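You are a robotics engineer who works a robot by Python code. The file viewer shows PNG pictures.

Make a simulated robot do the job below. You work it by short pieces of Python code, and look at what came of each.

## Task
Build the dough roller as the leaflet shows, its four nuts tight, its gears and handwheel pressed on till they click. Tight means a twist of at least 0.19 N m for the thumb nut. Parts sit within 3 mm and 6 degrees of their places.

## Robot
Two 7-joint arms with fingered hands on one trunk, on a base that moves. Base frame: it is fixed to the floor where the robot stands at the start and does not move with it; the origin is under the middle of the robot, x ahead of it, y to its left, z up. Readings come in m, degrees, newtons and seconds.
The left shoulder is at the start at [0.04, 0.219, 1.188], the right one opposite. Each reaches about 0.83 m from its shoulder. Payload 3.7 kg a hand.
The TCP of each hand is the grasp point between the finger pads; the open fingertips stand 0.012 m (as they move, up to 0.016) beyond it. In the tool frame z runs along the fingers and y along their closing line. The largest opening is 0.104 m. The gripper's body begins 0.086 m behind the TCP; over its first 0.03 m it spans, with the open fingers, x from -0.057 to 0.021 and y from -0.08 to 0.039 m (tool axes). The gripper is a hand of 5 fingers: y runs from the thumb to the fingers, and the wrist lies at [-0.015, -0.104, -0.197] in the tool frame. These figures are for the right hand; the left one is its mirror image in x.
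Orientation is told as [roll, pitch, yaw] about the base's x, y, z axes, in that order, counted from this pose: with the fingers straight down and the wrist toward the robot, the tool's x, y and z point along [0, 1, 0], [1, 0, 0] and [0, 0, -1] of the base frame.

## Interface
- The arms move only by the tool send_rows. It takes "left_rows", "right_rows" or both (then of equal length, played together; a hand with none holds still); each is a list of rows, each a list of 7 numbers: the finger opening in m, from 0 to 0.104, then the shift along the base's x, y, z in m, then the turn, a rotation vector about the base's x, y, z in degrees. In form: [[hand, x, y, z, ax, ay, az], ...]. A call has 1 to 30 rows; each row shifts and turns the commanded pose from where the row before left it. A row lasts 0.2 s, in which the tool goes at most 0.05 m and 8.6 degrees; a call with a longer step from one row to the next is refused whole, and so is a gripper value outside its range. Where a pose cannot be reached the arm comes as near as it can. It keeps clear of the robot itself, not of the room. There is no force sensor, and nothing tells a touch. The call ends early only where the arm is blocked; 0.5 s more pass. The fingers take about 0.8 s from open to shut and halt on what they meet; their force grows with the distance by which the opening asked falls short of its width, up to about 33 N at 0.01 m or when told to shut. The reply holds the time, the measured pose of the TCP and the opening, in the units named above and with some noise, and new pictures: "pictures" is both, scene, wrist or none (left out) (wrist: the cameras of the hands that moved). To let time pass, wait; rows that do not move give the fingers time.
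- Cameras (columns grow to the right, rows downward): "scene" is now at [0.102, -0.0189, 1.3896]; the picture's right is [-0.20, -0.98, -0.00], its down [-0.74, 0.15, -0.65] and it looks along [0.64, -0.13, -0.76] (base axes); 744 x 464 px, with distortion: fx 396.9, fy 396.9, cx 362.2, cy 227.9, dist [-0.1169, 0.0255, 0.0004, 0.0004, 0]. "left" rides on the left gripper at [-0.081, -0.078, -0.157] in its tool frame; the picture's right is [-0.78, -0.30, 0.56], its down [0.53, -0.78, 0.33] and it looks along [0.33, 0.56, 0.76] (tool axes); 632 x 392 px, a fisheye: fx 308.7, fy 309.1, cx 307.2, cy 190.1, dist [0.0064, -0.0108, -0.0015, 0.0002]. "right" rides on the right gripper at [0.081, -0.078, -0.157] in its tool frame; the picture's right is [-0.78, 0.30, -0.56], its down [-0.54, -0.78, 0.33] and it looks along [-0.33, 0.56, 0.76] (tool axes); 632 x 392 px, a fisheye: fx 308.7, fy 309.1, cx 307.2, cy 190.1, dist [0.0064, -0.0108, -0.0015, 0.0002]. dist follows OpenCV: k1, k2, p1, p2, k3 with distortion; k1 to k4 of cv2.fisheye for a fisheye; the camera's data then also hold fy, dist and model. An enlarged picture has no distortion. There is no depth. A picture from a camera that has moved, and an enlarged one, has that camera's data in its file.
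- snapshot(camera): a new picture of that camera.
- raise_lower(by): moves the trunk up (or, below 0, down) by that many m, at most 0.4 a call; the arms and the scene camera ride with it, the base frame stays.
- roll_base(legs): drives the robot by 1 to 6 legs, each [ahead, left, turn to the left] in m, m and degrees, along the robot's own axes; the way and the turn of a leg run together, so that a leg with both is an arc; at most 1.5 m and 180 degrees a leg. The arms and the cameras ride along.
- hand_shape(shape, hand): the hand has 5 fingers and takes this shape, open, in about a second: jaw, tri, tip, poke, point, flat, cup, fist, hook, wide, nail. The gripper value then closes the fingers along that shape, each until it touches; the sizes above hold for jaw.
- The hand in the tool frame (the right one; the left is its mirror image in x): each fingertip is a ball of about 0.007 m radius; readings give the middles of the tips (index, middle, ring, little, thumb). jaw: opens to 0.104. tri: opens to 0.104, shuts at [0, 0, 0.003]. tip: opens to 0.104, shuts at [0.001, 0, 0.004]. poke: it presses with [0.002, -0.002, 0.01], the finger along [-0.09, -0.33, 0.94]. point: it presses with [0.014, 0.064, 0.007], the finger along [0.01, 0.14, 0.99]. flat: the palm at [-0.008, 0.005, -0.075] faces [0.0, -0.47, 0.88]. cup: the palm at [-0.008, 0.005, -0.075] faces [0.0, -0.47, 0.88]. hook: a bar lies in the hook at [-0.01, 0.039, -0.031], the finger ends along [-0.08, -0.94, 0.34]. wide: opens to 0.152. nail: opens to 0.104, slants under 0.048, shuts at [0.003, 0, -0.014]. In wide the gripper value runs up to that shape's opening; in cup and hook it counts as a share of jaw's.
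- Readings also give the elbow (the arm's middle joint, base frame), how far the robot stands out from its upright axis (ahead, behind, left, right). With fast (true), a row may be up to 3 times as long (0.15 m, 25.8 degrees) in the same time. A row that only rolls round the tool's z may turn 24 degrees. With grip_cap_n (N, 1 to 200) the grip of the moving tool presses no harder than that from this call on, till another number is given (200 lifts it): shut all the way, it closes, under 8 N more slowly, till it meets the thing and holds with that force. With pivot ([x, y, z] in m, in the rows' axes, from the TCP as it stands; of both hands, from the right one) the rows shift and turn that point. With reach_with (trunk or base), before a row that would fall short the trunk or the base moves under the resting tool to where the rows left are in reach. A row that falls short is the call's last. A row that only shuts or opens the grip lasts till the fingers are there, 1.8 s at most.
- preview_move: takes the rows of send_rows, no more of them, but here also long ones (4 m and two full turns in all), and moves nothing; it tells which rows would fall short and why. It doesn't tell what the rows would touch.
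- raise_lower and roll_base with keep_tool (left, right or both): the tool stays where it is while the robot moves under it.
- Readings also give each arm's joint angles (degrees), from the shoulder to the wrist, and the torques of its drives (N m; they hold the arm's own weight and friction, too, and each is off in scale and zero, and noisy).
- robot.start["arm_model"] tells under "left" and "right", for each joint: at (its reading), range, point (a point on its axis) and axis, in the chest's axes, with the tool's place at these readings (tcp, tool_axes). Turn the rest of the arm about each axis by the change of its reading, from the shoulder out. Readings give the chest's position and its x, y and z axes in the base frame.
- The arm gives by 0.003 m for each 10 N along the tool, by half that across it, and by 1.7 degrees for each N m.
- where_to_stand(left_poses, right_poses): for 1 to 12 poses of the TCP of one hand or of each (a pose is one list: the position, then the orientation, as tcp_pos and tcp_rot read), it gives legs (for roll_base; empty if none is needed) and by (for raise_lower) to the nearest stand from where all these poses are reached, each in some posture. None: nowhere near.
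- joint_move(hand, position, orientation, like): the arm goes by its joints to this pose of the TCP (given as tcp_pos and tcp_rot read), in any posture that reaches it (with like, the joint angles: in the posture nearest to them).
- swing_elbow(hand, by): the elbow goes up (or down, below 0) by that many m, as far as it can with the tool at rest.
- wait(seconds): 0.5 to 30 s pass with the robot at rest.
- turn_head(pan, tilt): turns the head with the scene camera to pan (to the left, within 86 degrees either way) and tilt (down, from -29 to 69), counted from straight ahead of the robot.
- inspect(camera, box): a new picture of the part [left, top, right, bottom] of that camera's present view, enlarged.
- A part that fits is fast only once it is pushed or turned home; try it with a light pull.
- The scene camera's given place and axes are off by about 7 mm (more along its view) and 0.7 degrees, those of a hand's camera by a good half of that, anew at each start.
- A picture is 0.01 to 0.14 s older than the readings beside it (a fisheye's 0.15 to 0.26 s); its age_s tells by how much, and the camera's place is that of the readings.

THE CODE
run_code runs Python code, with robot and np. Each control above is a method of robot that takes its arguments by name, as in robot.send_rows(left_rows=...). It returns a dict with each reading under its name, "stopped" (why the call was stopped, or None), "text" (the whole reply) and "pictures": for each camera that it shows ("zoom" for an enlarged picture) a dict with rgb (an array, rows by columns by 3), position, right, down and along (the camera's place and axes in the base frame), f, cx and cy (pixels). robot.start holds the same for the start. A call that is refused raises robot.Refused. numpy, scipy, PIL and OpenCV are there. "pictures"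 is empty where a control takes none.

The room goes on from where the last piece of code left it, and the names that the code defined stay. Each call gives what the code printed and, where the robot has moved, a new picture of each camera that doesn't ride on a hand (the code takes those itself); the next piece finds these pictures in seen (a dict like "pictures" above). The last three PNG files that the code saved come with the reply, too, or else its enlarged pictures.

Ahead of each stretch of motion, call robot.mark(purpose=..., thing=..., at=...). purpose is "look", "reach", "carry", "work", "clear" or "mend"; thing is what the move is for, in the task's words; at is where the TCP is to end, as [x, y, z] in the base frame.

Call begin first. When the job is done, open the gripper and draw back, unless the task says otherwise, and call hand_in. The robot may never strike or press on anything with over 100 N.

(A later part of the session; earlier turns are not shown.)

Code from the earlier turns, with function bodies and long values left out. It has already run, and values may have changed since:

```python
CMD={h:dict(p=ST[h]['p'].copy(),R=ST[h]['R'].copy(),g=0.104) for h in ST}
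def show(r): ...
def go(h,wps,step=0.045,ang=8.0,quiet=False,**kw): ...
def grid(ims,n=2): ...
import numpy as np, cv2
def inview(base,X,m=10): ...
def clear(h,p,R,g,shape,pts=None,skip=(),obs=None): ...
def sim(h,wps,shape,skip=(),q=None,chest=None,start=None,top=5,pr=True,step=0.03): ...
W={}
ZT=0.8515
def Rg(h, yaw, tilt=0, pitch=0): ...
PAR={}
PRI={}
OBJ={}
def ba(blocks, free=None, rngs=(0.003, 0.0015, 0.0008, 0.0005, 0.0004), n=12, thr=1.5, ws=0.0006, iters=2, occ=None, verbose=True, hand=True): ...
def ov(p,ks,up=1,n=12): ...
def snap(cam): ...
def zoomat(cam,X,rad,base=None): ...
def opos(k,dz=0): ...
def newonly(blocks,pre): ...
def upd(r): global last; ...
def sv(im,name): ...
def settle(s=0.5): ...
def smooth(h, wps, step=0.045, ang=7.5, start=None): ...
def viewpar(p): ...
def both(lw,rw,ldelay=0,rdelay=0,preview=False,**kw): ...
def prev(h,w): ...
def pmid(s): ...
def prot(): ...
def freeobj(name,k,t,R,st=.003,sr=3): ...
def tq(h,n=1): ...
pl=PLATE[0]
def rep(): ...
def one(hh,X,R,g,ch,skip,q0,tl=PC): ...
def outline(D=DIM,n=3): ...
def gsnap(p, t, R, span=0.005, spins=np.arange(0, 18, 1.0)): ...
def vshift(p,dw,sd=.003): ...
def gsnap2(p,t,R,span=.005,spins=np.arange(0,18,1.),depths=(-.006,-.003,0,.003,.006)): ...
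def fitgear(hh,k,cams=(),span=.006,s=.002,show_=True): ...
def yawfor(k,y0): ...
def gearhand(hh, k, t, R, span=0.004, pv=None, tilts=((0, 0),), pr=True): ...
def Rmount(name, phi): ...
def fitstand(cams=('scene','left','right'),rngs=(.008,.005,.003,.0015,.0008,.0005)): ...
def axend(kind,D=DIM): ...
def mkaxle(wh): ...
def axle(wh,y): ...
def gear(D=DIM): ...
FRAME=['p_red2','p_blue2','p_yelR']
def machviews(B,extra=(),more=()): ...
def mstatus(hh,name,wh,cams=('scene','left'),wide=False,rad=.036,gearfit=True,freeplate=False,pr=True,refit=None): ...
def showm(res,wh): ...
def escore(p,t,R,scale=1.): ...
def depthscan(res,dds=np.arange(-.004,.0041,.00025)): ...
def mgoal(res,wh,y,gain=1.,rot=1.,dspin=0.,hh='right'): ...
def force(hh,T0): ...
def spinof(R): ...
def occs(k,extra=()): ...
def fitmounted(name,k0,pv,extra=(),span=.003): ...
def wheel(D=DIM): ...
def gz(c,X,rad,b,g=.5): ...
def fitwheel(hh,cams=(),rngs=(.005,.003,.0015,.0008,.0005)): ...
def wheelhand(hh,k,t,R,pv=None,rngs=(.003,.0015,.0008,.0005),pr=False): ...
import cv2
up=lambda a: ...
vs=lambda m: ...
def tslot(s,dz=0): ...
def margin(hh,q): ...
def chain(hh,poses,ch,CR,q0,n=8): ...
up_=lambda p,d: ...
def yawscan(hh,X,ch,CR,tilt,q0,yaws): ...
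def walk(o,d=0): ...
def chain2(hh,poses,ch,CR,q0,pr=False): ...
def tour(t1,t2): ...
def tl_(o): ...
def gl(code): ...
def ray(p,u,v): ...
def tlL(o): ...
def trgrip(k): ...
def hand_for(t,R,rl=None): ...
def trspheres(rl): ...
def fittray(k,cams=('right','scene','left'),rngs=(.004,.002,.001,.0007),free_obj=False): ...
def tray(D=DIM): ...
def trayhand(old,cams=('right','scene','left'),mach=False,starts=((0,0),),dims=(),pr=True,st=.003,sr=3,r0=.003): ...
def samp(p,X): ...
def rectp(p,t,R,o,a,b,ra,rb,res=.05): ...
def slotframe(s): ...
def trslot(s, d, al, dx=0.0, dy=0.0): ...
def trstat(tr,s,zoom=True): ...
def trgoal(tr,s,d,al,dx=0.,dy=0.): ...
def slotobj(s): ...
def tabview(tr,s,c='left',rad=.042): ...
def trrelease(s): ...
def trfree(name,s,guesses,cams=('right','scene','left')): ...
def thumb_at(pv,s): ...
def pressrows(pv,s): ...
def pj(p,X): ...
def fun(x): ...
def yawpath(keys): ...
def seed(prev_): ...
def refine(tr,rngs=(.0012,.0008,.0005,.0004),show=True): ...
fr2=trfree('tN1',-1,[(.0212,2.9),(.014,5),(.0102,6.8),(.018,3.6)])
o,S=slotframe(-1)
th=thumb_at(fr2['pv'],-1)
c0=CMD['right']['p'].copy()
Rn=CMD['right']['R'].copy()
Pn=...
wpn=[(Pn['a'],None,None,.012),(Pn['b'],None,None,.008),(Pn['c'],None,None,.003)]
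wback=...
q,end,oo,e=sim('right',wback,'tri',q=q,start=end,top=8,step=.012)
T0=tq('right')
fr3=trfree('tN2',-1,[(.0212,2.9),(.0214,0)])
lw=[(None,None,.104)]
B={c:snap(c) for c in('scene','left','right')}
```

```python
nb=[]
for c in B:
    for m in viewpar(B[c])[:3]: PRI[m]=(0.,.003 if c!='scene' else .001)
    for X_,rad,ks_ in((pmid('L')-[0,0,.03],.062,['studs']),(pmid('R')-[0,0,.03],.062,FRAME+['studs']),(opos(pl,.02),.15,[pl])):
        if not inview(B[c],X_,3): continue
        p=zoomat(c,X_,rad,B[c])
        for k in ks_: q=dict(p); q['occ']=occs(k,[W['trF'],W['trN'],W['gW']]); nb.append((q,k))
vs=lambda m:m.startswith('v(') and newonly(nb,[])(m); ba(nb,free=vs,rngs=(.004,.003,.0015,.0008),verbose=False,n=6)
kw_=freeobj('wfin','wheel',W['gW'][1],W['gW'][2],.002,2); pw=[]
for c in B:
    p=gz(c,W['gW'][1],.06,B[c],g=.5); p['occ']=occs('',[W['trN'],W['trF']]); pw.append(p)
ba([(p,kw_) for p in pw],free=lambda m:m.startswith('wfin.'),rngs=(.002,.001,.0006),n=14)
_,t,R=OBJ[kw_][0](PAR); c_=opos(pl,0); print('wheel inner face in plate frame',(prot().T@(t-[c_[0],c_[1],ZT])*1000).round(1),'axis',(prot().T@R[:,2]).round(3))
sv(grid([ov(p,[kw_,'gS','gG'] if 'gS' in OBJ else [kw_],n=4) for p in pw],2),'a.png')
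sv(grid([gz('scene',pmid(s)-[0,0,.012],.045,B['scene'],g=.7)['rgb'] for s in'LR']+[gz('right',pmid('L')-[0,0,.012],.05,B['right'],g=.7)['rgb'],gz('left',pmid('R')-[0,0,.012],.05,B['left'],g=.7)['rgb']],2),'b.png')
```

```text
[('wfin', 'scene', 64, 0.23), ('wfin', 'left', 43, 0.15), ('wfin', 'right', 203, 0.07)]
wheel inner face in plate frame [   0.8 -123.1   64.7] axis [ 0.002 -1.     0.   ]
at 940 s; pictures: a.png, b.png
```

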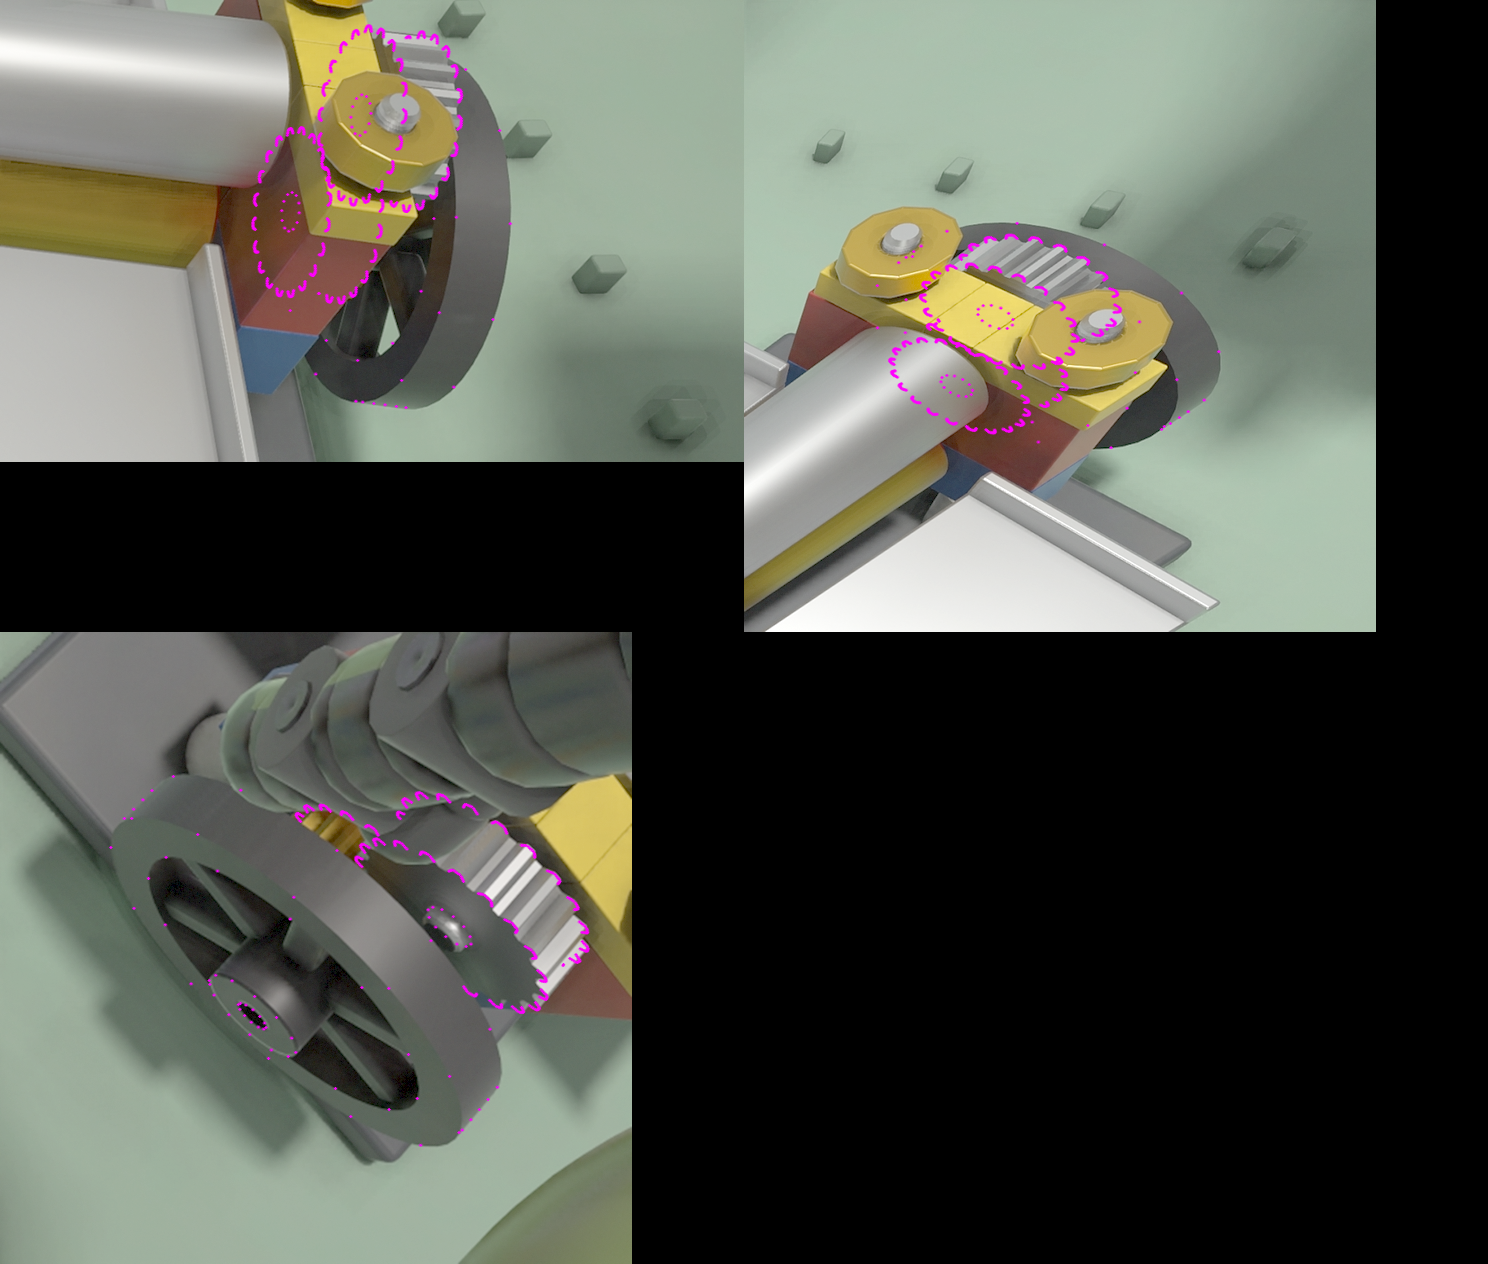

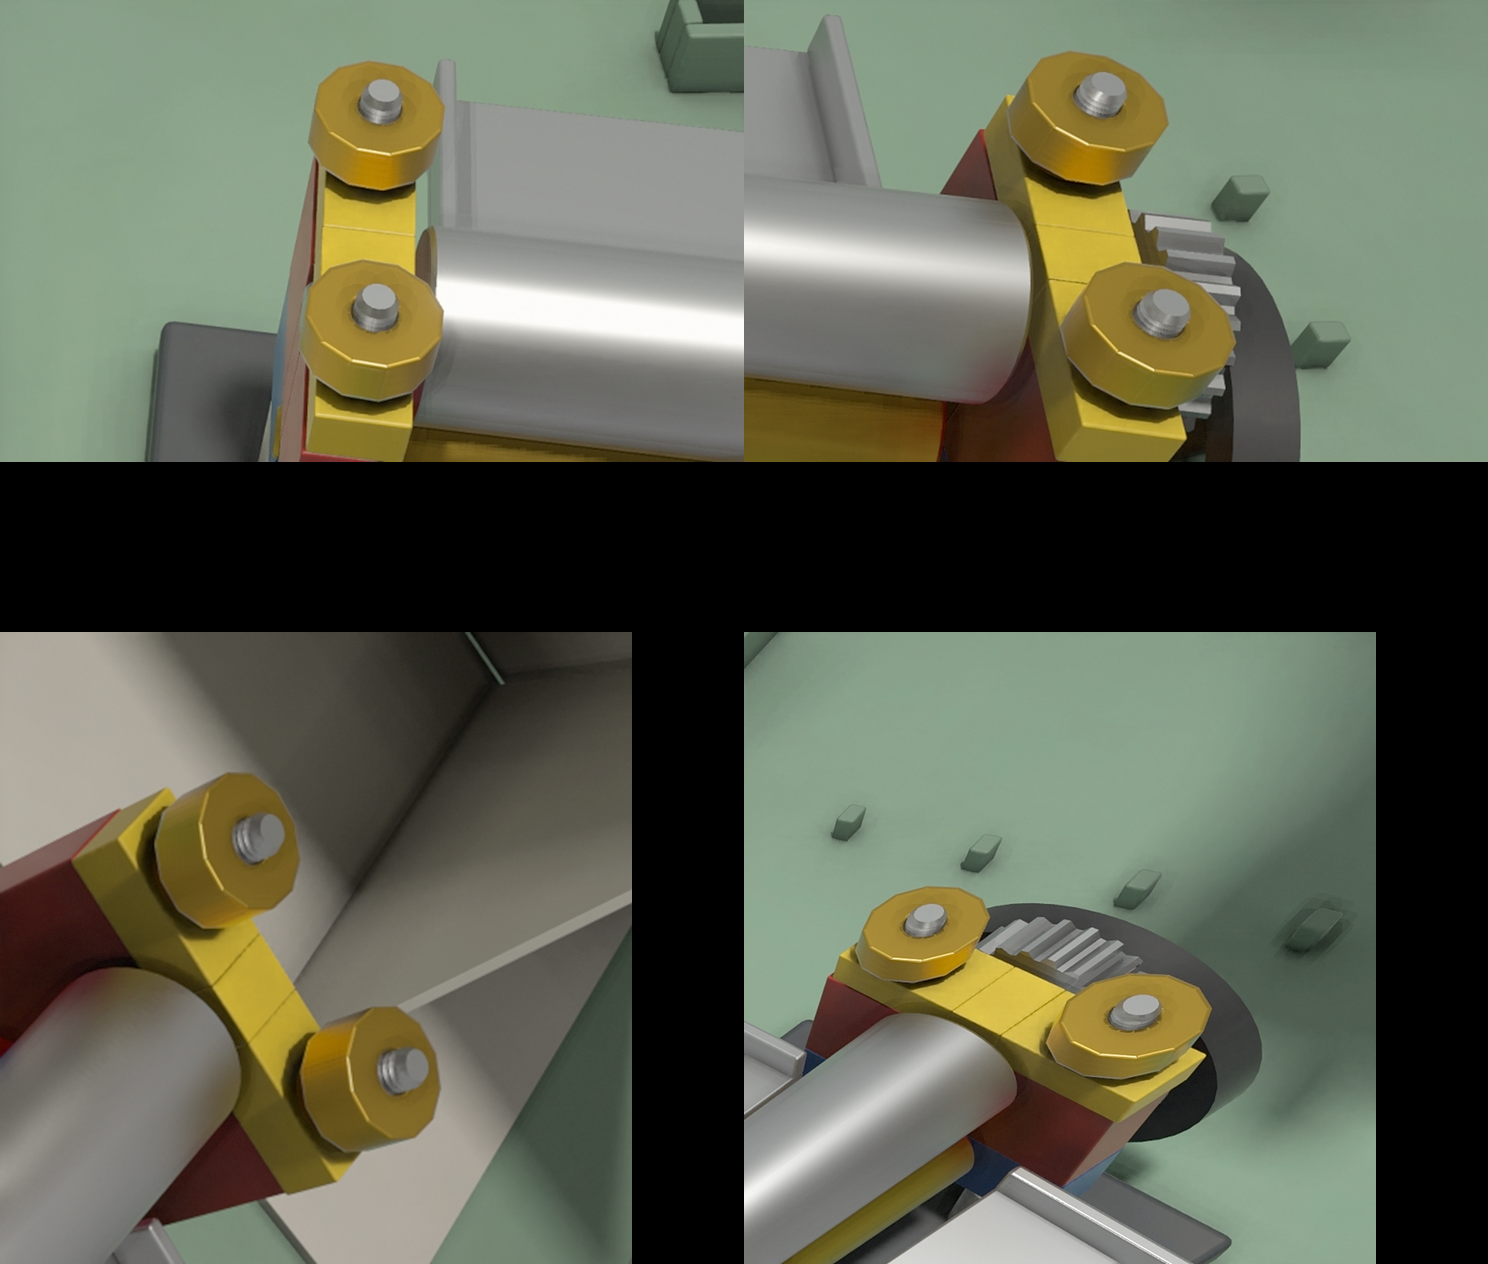

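```python
def pair():
    b={c:snap(c) for c in('scene','right')}
    return [gz('scene',opos(pl,.07),.15,b['scene'],g=.7)['rgb'],gz('right',W['gW'][1],.06,b['right'],g=.5)['rgb']]
a1=pair(); r=robot.wait(seconds=2); upd(r); a2=pair()
ds=[np.clip(np.abs(cv2.GaussianBlur(x.astype(np.float32),(0,0),1)-cv2.GaussianBlur(y.astype(np.float32),(0,0),1))*6,0,255).astype(np.uint8) for x,y in zip(a1,a2)]
sv(grid(a2+ds,2),'a.png'); print(r['t'],r['left_finger_gap'],r['right_finger_gap'],r['left_tcp_pos'],r['right_tcp_pos'])
```

```text
943.8 0.0977 0.1007 [0.6277, 0.0636, 1.2311] [0.5278, -0.3587, 1.0984]
at 944 s; pictures: scene, a.png
```

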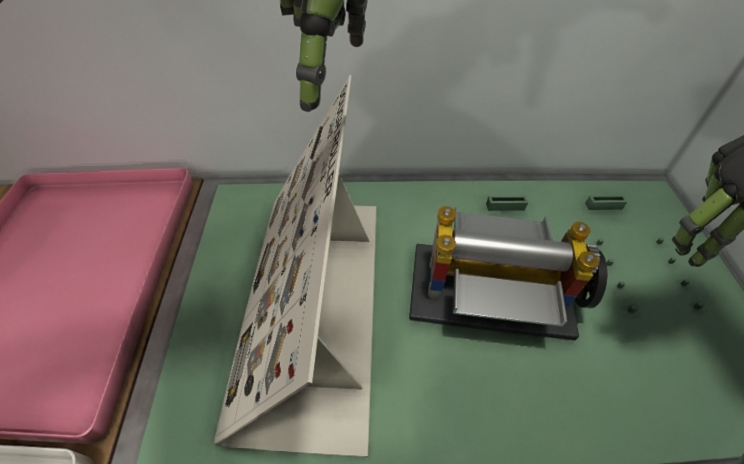

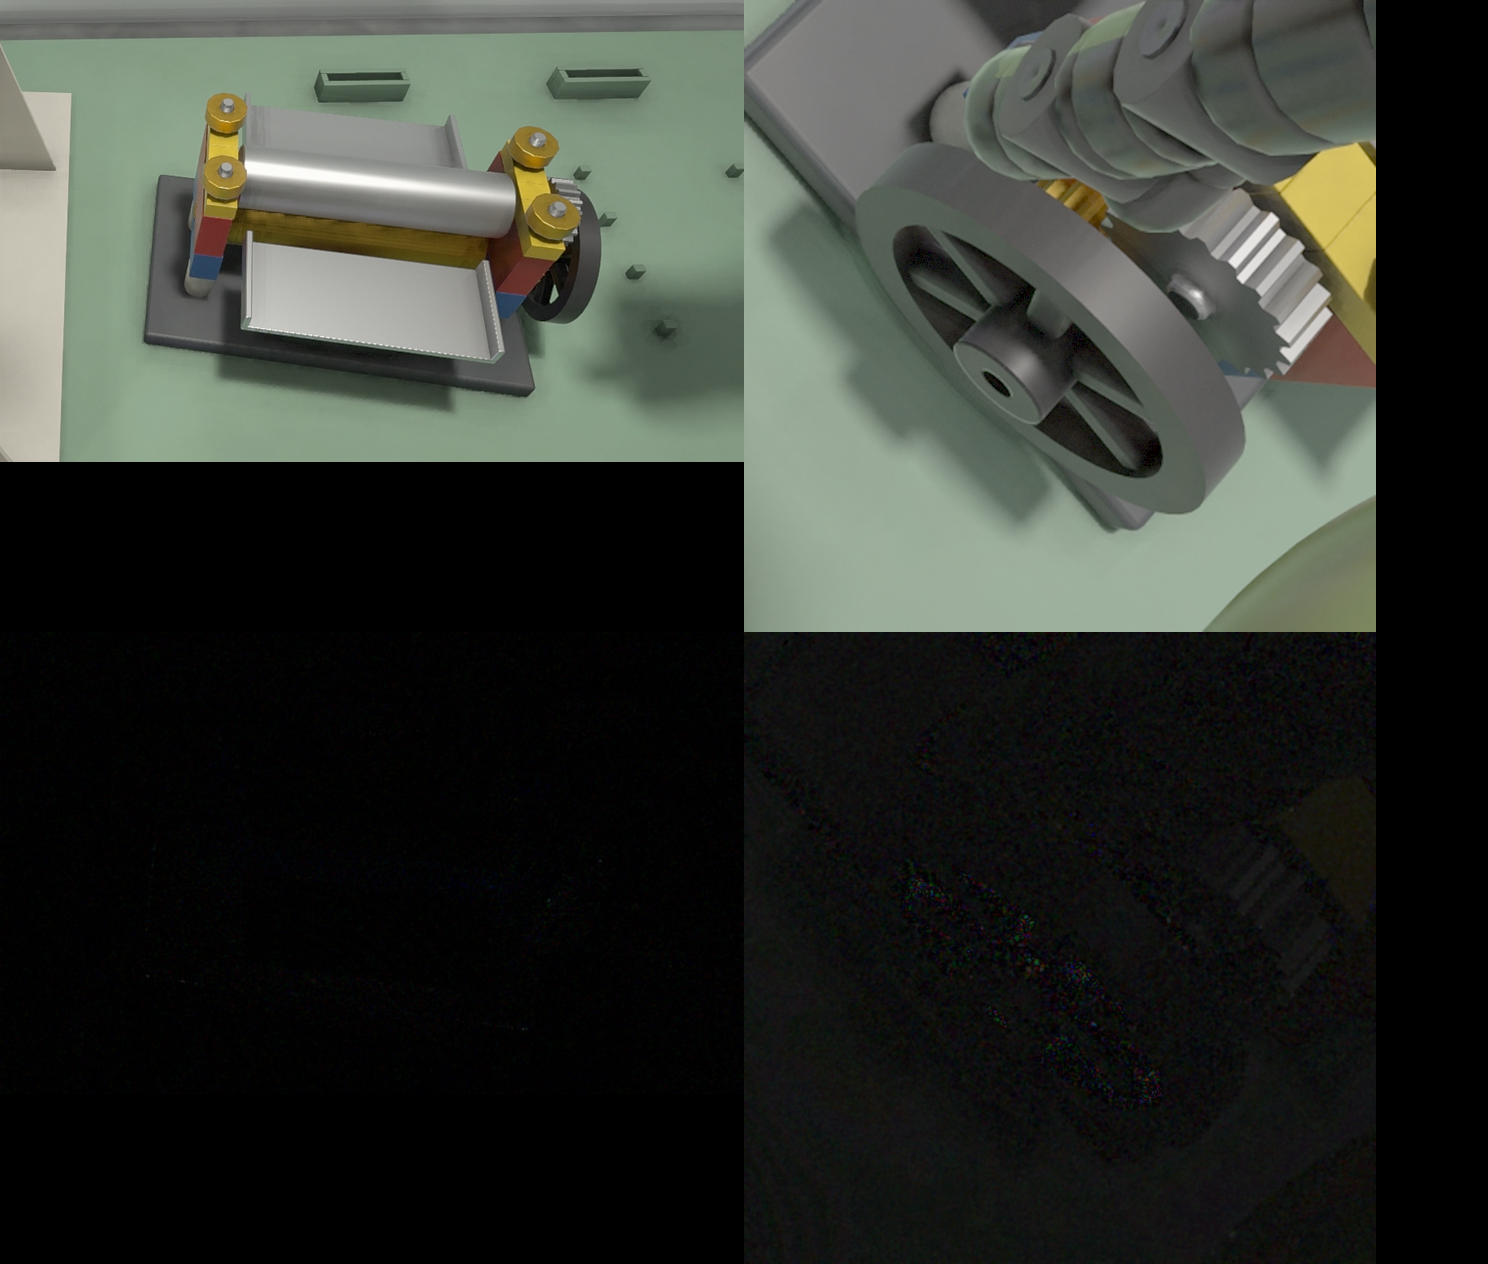

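Request:
hand_in()

```text
Handed in.
```

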